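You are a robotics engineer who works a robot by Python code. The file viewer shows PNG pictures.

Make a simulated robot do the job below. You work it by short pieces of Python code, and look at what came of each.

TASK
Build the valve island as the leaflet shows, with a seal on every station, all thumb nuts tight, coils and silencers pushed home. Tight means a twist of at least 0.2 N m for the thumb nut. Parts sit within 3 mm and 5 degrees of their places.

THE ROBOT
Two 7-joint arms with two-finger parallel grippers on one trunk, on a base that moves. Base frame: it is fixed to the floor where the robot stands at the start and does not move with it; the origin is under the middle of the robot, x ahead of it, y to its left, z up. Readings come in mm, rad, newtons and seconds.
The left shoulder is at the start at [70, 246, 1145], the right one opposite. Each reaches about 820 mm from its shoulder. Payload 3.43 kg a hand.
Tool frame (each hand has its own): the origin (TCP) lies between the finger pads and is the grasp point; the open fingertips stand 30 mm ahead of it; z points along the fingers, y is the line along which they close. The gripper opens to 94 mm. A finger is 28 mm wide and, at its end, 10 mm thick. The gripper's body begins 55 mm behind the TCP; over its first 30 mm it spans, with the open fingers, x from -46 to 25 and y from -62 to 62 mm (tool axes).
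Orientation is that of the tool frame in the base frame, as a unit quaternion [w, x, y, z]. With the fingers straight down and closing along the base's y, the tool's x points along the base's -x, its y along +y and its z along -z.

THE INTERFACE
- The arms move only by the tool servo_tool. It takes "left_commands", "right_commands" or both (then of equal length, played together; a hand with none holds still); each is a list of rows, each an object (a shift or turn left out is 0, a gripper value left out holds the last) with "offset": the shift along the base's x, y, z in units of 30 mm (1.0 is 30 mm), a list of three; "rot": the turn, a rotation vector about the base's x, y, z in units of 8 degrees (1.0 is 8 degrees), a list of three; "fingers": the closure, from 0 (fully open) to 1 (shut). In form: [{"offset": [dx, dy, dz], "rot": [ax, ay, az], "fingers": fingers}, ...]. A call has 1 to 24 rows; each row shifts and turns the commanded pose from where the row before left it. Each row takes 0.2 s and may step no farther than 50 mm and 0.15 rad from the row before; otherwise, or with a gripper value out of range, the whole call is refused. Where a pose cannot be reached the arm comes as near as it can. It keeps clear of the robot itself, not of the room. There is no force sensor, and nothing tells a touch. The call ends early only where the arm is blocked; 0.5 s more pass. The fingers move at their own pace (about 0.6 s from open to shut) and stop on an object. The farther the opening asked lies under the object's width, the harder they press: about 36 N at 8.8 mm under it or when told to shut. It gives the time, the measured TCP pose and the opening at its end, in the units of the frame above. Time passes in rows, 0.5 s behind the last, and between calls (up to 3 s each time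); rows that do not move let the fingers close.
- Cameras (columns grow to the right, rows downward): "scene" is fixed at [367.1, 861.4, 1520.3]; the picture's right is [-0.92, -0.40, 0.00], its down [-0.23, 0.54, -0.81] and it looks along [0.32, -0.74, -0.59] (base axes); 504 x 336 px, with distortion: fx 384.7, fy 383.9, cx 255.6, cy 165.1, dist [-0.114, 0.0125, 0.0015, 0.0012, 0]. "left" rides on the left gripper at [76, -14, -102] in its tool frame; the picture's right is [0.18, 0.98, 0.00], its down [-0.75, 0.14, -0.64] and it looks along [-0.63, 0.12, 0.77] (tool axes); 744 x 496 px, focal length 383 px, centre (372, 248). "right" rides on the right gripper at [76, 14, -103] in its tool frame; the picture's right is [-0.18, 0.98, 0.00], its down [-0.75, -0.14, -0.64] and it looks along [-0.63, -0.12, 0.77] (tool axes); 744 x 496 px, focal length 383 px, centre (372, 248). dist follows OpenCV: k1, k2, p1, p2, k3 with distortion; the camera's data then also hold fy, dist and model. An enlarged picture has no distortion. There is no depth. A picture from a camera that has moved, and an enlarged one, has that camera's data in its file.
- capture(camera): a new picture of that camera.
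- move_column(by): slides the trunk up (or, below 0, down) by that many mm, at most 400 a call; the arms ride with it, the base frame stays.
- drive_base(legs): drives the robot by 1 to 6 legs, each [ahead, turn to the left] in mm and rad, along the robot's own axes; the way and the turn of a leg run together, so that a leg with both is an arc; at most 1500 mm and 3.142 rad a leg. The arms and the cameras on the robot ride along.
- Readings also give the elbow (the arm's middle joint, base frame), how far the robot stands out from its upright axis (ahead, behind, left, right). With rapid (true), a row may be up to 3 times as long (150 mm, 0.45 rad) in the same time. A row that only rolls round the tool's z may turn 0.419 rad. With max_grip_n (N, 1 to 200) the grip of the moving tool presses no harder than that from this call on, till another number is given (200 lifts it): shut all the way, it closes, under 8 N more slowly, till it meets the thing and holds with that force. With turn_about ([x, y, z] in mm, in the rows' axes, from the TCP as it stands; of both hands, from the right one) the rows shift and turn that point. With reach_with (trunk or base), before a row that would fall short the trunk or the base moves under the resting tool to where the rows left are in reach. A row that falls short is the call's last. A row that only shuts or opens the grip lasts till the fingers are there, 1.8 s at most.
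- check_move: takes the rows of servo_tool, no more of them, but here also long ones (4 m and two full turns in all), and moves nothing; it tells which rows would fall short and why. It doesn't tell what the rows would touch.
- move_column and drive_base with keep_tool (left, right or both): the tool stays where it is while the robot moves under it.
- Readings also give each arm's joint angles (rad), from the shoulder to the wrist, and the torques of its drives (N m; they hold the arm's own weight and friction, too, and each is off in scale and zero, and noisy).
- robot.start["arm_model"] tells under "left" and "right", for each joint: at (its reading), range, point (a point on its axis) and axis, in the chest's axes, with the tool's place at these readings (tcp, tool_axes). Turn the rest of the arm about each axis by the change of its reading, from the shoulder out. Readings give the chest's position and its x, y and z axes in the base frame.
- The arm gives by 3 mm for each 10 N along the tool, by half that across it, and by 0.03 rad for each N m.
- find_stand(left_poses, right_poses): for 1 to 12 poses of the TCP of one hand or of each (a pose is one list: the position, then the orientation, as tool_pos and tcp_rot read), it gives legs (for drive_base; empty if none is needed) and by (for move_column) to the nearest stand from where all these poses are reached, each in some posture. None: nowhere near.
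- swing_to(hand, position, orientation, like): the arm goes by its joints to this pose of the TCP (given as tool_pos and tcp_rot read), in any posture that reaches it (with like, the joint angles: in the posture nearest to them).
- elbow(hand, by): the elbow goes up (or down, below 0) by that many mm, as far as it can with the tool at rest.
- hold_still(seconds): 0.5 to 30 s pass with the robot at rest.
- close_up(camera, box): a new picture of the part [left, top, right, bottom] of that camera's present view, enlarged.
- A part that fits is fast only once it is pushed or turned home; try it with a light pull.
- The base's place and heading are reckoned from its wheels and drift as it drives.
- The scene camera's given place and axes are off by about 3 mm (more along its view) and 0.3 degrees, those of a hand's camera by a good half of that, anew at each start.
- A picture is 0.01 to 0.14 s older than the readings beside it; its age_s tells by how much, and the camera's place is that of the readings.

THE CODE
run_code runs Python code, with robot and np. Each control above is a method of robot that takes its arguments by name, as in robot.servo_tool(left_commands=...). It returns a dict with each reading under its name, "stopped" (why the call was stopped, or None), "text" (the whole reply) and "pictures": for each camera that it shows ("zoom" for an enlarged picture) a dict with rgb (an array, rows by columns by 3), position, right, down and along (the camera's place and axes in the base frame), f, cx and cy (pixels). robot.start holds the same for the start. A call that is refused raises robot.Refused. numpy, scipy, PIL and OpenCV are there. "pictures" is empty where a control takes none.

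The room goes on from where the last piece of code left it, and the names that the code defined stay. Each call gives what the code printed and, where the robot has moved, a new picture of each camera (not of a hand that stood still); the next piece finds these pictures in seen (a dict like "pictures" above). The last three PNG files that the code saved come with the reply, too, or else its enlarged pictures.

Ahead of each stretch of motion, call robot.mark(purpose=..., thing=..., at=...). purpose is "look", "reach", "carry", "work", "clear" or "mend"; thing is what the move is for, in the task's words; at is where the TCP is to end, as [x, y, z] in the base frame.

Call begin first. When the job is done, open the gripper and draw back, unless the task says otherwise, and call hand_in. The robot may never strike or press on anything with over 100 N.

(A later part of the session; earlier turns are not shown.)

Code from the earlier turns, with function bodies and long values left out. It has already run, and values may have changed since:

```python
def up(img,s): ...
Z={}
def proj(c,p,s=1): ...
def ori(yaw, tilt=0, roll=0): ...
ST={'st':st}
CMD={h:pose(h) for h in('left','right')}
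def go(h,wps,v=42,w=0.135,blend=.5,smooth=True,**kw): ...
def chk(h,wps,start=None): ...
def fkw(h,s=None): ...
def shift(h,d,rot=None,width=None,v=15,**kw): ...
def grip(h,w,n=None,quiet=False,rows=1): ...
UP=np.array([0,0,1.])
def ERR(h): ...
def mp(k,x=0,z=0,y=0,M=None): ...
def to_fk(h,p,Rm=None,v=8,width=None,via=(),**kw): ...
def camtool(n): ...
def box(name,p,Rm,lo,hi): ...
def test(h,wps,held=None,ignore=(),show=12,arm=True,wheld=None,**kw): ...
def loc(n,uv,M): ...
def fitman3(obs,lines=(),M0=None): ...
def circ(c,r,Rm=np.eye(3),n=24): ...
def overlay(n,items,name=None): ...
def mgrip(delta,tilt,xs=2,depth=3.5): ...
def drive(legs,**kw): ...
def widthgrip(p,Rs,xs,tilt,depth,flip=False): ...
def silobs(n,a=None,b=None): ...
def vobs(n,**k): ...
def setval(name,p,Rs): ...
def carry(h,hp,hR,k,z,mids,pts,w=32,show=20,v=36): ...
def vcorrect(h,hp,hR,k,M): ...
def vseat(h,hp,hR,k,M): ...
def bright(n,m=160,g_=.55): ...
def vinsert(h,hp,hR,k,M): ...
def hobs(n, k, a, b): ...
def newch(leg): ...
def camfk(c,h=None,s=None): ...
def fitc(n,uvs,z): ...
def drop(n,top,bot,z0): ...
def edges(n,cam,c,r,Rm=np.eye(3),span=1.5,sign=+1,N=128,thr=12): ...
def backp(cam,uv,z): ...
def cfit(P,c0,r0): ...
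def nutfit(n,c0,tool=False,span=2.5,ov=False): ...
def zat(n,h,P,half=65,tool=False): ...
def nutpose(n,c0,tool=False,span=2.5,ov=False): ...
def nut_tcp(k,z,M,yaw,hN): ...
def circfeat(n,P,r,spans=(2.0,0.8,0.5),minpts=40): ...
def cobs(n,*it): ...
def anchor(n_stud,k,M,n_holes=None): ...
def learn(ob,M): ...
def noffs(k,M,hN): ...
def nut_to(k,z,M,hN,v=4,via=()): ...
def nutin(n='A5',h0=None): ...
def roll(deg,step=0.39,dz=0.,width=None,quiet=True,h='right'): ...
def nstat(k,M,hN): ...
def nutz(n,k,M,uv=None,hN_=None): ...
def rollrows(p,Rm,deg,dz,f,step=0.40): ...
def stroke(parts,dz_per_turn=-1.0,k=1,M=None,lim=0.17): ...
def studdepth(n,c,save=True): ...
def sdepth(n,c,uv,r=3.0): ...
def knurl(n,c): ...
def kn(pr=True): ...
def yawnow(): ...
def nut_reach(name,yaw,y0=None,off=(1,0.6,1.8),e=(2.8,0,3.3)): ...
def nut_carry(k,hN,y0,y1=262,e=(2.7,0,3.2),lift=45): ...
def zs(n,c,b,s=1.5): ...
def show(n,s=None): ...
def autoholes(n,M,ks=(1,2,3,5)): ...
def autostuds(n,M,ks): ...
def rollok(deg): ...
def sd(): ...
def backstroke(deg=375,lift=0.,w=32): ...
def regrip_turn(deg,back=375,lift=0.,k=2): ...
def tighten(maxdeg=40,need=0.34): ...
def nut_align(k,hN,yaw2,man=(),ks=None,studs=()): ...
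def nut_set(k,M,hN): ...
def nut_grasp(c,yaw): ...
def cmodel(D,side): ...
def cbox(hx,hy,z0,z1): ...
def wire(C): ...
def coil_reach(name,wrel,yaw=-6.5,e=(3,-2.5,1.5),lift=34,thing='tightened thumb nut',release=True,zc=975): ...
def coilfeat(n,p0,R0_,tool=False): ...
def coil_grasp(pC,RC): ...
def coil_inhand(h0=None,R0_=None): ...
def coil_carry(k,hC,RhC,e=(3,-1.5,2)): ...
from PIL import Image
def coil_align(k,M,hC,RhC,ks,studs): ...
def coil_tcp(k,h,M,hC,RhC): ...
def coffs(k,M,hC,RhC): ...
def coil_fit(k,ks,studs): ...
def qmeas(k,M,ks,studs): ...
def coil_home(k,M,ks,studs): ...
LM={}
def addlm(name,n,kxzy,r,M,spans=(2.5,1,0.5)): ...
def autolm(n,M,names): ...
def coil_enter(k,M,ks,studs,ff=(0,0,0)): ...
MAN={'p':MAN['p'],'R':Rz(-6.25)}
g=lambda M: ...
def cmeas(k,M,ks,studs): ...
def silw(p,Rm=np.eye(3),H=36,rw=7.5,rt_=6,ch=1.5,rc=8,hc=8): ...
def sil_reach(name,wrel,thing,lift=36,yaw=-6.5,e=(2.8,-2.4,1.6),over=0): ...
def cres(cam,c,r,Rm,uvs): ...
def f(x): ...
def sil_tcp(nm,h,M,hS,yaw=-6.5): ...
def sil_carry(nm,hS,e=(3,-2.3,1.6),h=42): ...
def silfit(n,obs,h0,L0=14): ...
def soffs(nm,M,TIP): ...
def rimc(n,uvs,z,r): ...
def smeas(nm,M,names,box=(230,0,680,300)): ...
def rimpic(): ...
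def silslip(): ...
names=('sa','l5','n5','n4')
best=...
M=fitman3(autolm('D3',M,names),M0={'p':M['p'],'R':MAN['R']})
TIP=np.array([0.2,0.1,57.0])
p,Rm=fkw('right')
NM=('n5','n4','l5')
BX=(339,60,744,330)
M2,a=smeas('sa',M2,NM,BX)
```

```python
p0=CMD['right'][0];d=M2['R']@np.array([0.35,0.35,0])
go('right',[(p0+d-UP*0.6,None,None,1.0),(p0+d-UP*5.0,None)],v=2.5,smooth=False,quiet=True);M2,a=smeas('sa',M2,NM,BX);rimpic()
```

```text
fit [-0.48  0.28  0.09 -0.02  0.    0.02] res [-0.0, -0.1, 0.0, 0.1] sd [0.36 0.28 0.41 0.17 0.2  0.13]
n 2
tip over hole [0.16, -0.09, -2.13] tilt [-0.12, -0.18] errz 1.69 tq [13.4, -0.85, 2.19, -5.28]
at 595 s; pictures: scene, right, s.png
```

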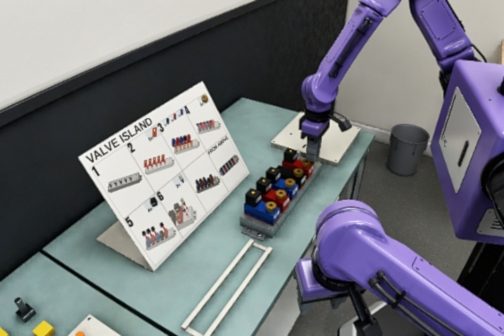

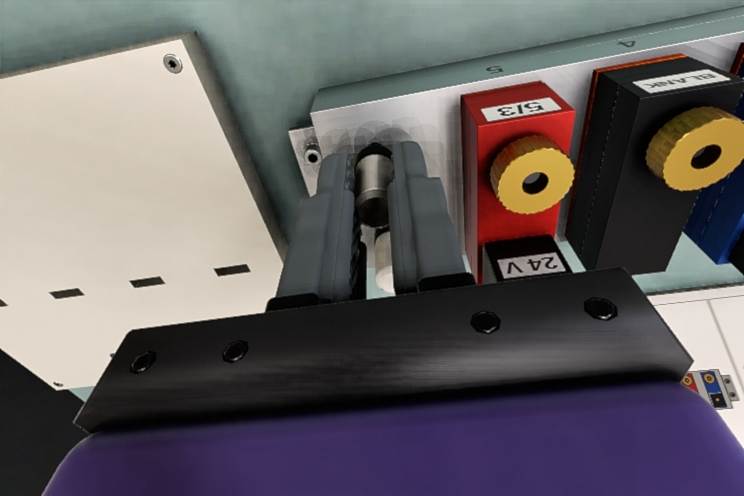

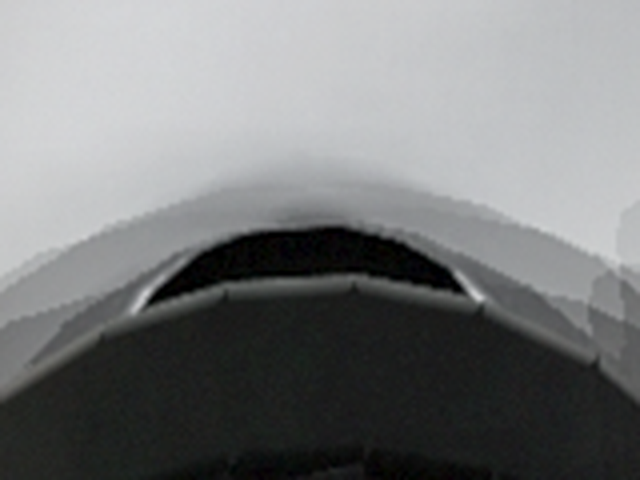

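```python
def sdep(z0):
    p,Rm=fkw('right');v=Rm.T@M2['R']@np.array([-2.0,53.85,48.4]);Pt=np.array([TIP[0],TIP[1],57.0+z0])+v;zat('D5','right',Pt,66,tool=True);cam=camtool('D5');c=Pt.copy()
    for sp in (3.5,1.5,0.6):
        e=edges('D5',cam,c,4.33,span=sp);x,m,kk=cfit(backp(cam,e,c[2]),c,4.33);c[:2]=x[:2]
    o=cam['position'];d=c-o;t=((Pt-o)[:2]@d[:2])/(d[:2]@d[:2]);Q=o+t*d;z=Q[2]-v[2]-57.0
    print('depth',round(z,2),'miss',np.round((Q-Pt)[:2],2),'r',round(x[2]*t,2),'errz',round(ERR('right')[2],1),'tq',ST['st']['right_joint torques'][:4]);return z
robot.mark(purpose='work',thing='push the silencer home',at=[574,-42,896])
sdep(-2.1)
shift('right',(0,0,-17.5),v=3.2,smooth=False,quiet=True);z1=sdep(-13.5);silslip()
shift('right',(0,0,-2.5),v=3,smooth=False,quiet=True);z2=sdep(z1);silslip()
if z2<z1-0.5:
    shift('right',(0,0,-2),v=3,smooth=False,quiet=True);z2=sdep(z2);silslip()
up_=ERR('right')[2]-0.5+3.0;print('raise',up_)
shift('right',(0,0,up_),v=5,smooth=False,quiet=True);z3=sdep(z2);silslip();show('D2',0.8)
```

```text
depth -2.03 miss [0.06 0.11] r 4.31 errz 1.7 tq [13.4, -0.85, 2.19, -5.28]
depth -14.2 miss [-0.02 -0.03] r 4.31 errz 6.5 tq [8.89, -0.41, 2.14, -3.06]
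collar top at tool z 35.1
depth -14.21 miss [-0.03 -0.05] r 4.3 errz 8.8 tq [5.23, -1.47, 2.39, -0.93]
collar top at tool z 35.1
raise 11.338011149421277
depth -13.95 miss [0.05 0.09] r 4.32 errz -1.1 tq [17.76, 0.32, 2.31, -5.99]
collar top at tool z 35.1
at 598 s; pictures: scene, right, zD2.png
```

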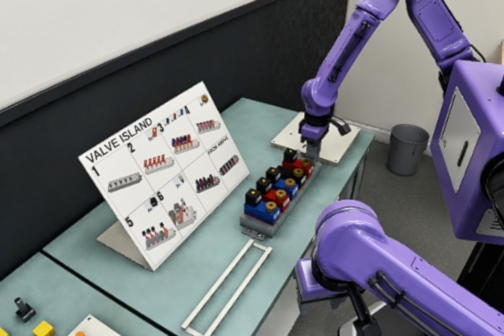

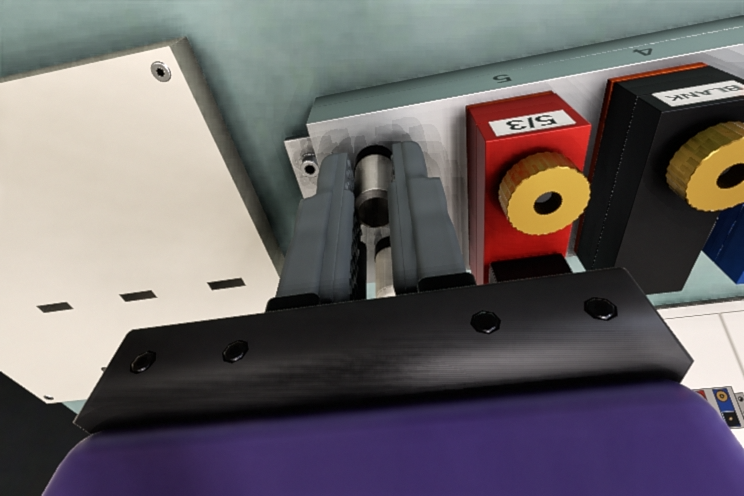

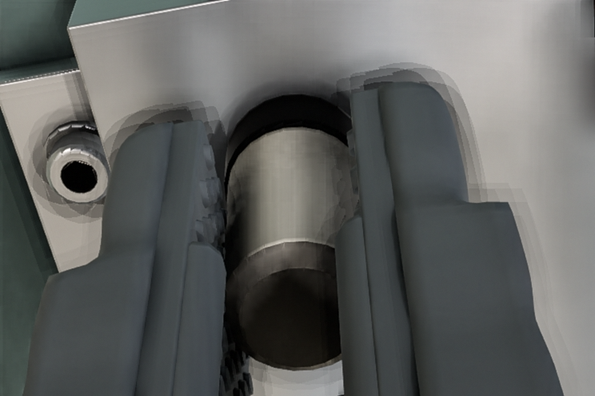

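```python
box('sa',mp(1,2,0,-262,M=M2),M2['R'],(-9,-9,0),(9,9,36))
p,Rm=CMD['right']
wps=[(p+UP*50,None,30),(p+np.array([-5,10,100]),None,55),((560,80,1070),ori(-6.5),94)]
test('right',wps,ignore=('trayparts',),show=12,w=0.14);r=chk('right',wps)
if r['text'].startswith('every'):
    robot.mark(purpose='clear',thing='finished valve island',at=[560,80,1070])
    grip('right',28,quiet=True);go('right',wps,v=36,w=0.14)
    zs('F1','right',[150,0,630,320]);show('F1')
    zs('F2','scene',[215,140,350,230]);show('F2',2.2)
```

```text
clear: [('sa', 'fing', -3.3, 0)] of 7 q_end [ 2.82  0.02  0.5   1.87  0.12 -1.19  1.23]
every row is in reach
right t 600.7 fk [ 561.4    78.23 1073.47] ypr [-6.22  0.33 -0.13] read [560.9, 77.2, 1073.4] w 93.9 err [ 1.4  -1.77  3.47] [-0.16 -0.31  0.28] 
   q [2.833, 0.014, 0.501, 1.866, 0.134, -1.192, 1.225] tq [13.19, 2.6, 2.0, -7.83, 0.08, 0.11, 0.02] elb [343.0, -128.7, 1414.0] trunk -725.0 [115.4, 62.7, 1146.4] stop None
at 601 s; pictures: scene, right, zF1.png, zF2.png
```

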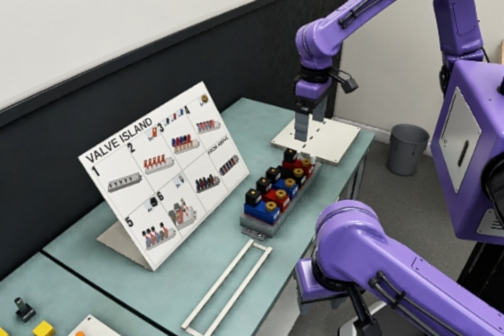

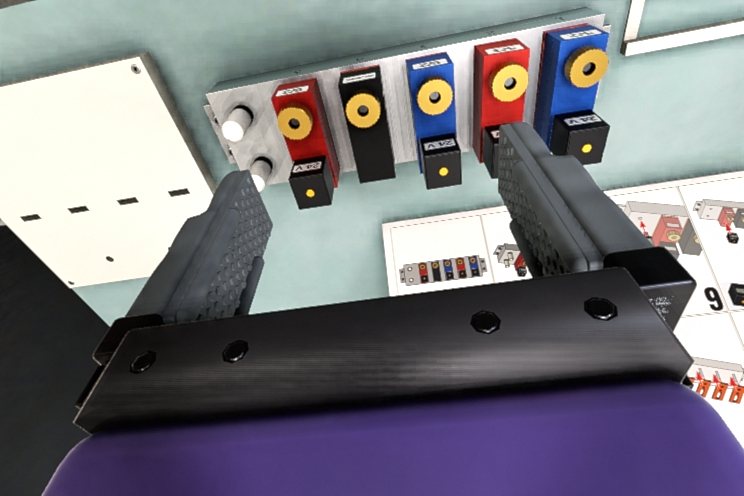

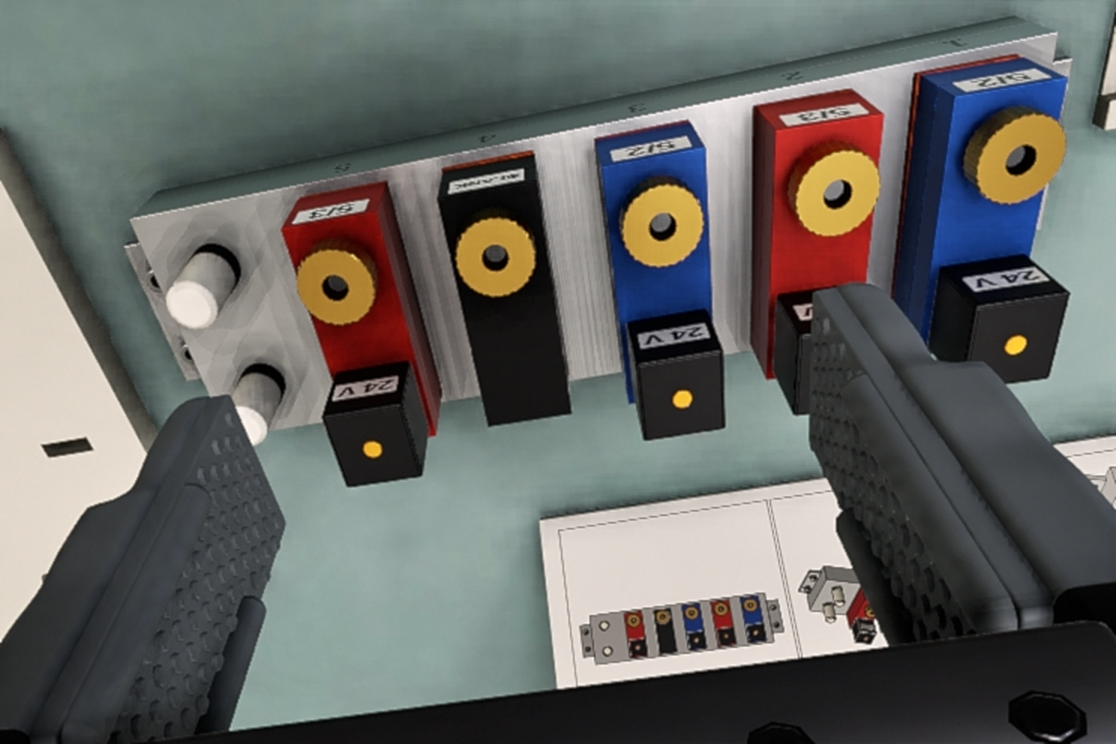

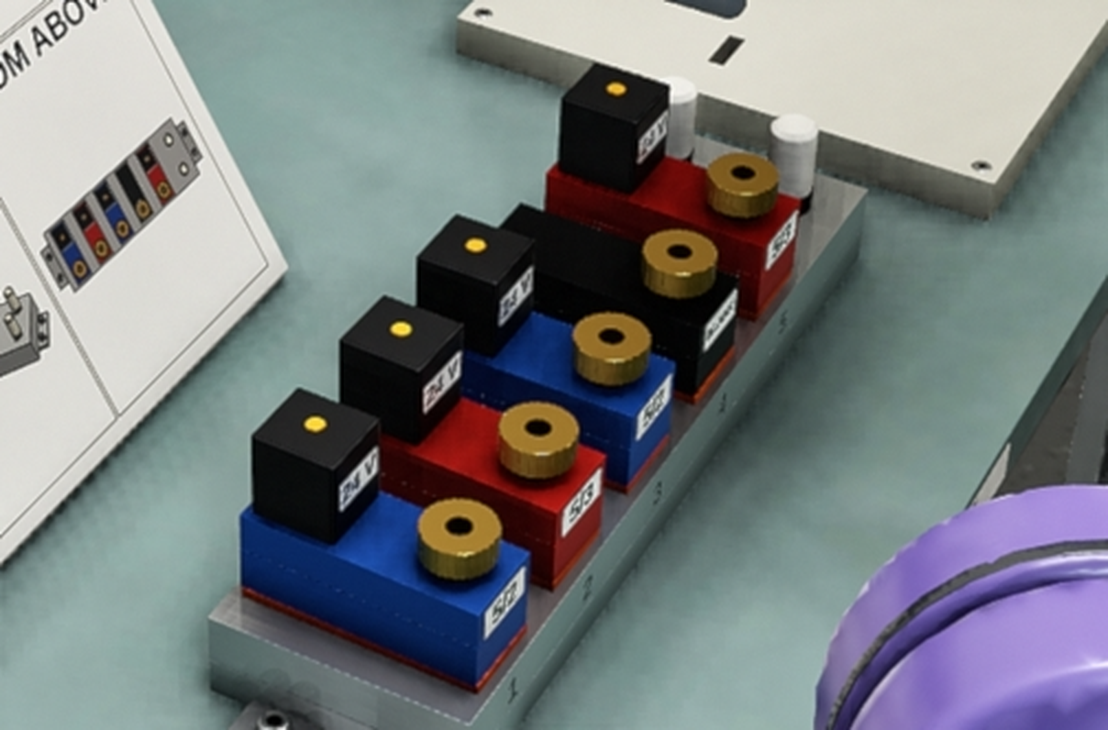

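```python
zs('F3','right',[180,50,420,210]);zs('F4','right',[390,5,630,165])
M0={'p':MAN['p']+np.array([0,0.5,0]),'R':MAN['R']}
nb=[(5,(336,289)),(4,(495,258)),(3,(662,226)),(2,(837,193)),(1,(1021,160))]
MF=fitman3([('F1',(k,0,48.4,0),np.array(uv)/1.5) for k,uv in nb]+[('F1',(k,50.3,65.5,y),np.array(uv)/1.5) for k,y,uv in((5,-.3,(372,449)),(3,0.2,(682,399)),(1,-0.4,(1015,345)))],M0=M0)
items=[]
for k in range(1,6):
    items+=[(np.array([mp(k,x,z,y,M=MF) for x,y,z in wire(np.array([[x,y,z] for x in(-16,68) for y in(-16,16) for z in(3,33)]))]),'yellow')]
for x in (2,50): items+=[(circ(mp(1,x,36,-262,M=MF),6.5),'red'),(circ(mp(1,x,0,-262,M=MF),9),'red')]
overlay('F3',items);overlay('F4',items)
cs=Z['F2'];off=np.array([616,89])/2.2-proj(cs,mp(5,50.3,65.5,-.3,M=MF))
for nm,P,uv in [('l3',mp(3,50.3,65.5,.2,M=MF),(476,245)),('l2',mp(2,50.1,65.5,-1.2,M=MF),(401,329)),('l1',mp(1,50.3,65.5,-.4,M=MF),(315,424)),('sa',mp(1,2,36,-262,M=MF),(794,125)),('sb',mp(1,50,36,-262,M=MF),(676,86))]+[(f'n{k}',mp(k,0,48.4,0,M=MF),uv) for k,uv in((5,(743,173)),(4,(680,251)),(3,(611,336)),(2,(538,428)),(1,(459,526)))]:
    print(nm,np.round((proj(cs,P)+off)*2.2-uv,1))
```

```text
fit [-0.67 -0.13  0.95  0.07 -0.07  0.1 ] res [-1.7, -3.1, 0.0, -0.4, 0.4, 1.5, 0.6, 2.3, -0.3, -0.5, 1.9, 0.6, -0.7, -0.0, -0.0, -0.5] sd [0.23 0.12 0.26 0.14 0.19 0.08]
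l3 [2.3 1.2]
l2 [3.7 2.1]
l1 [5.6 2.2]
sa [ 3.1 -3.6]
sb [-1.1 -1.4]
n5 [ 2.3 -2. ]
n4 [ 3.2 -1. ]
n3 [ 5.5 -1. ]
n2 [ 6.7 -1.6]
n1 [ 8.2 -0.9]
at 601 s; pictures: zF3.png, zF4.png
```

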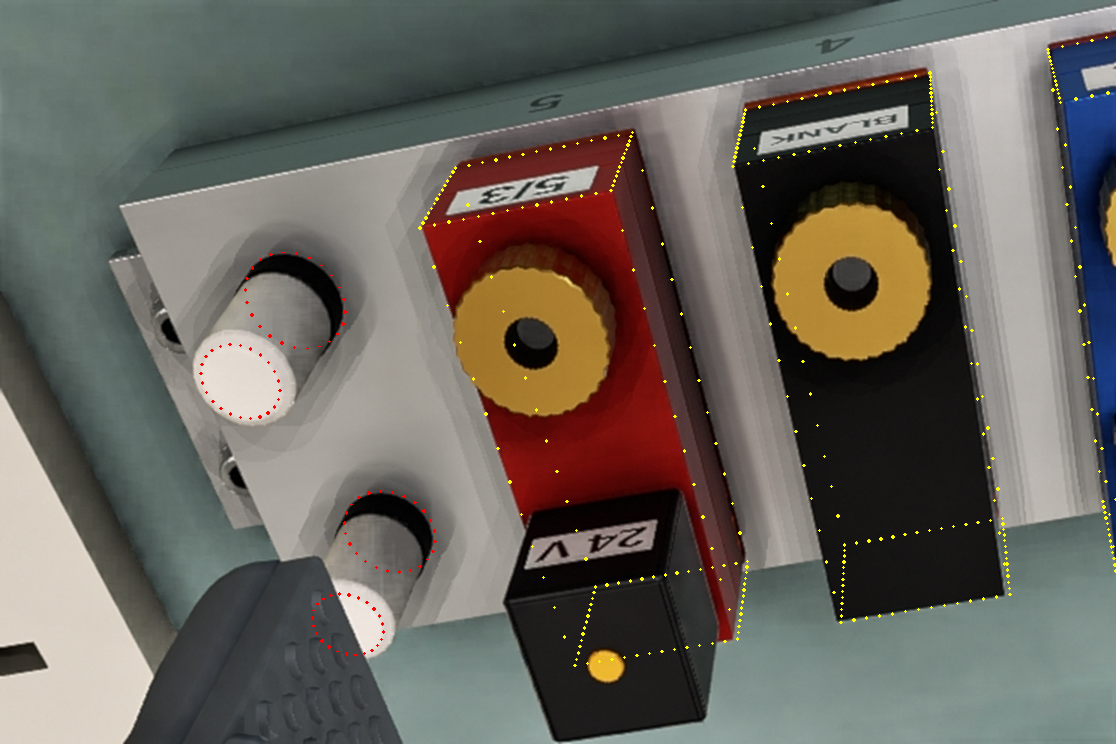

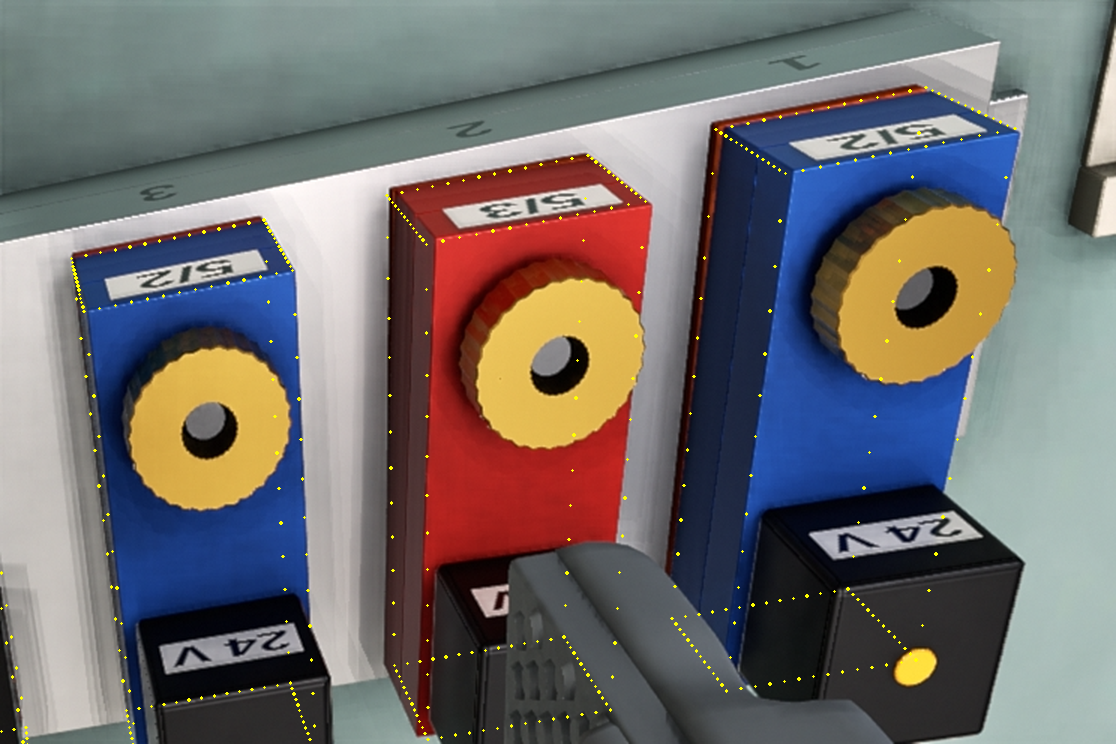

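```python
a0=robot.start['pictures']['scene']['rgb'];a1=robot.capture(camera='scene')['pictures']['scene']['rgb']
up(np.concatenate([a0,a1],1),1.4).save('cmp.png')
```

```text
at 601 s; pictures: cmp.png
```

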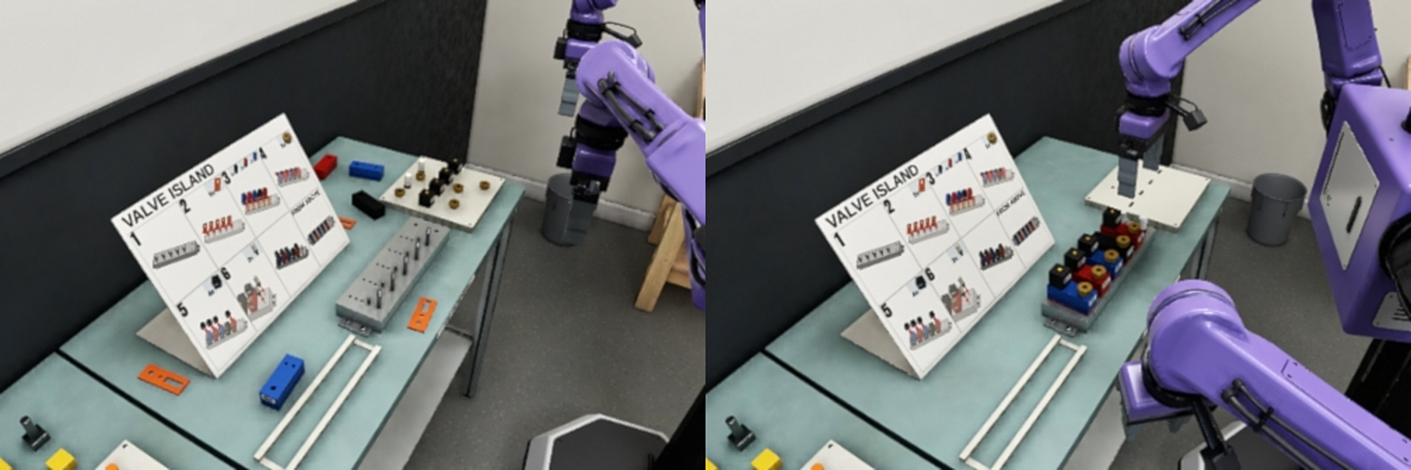

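Request:
hand_in()

```text
Handed in.
```

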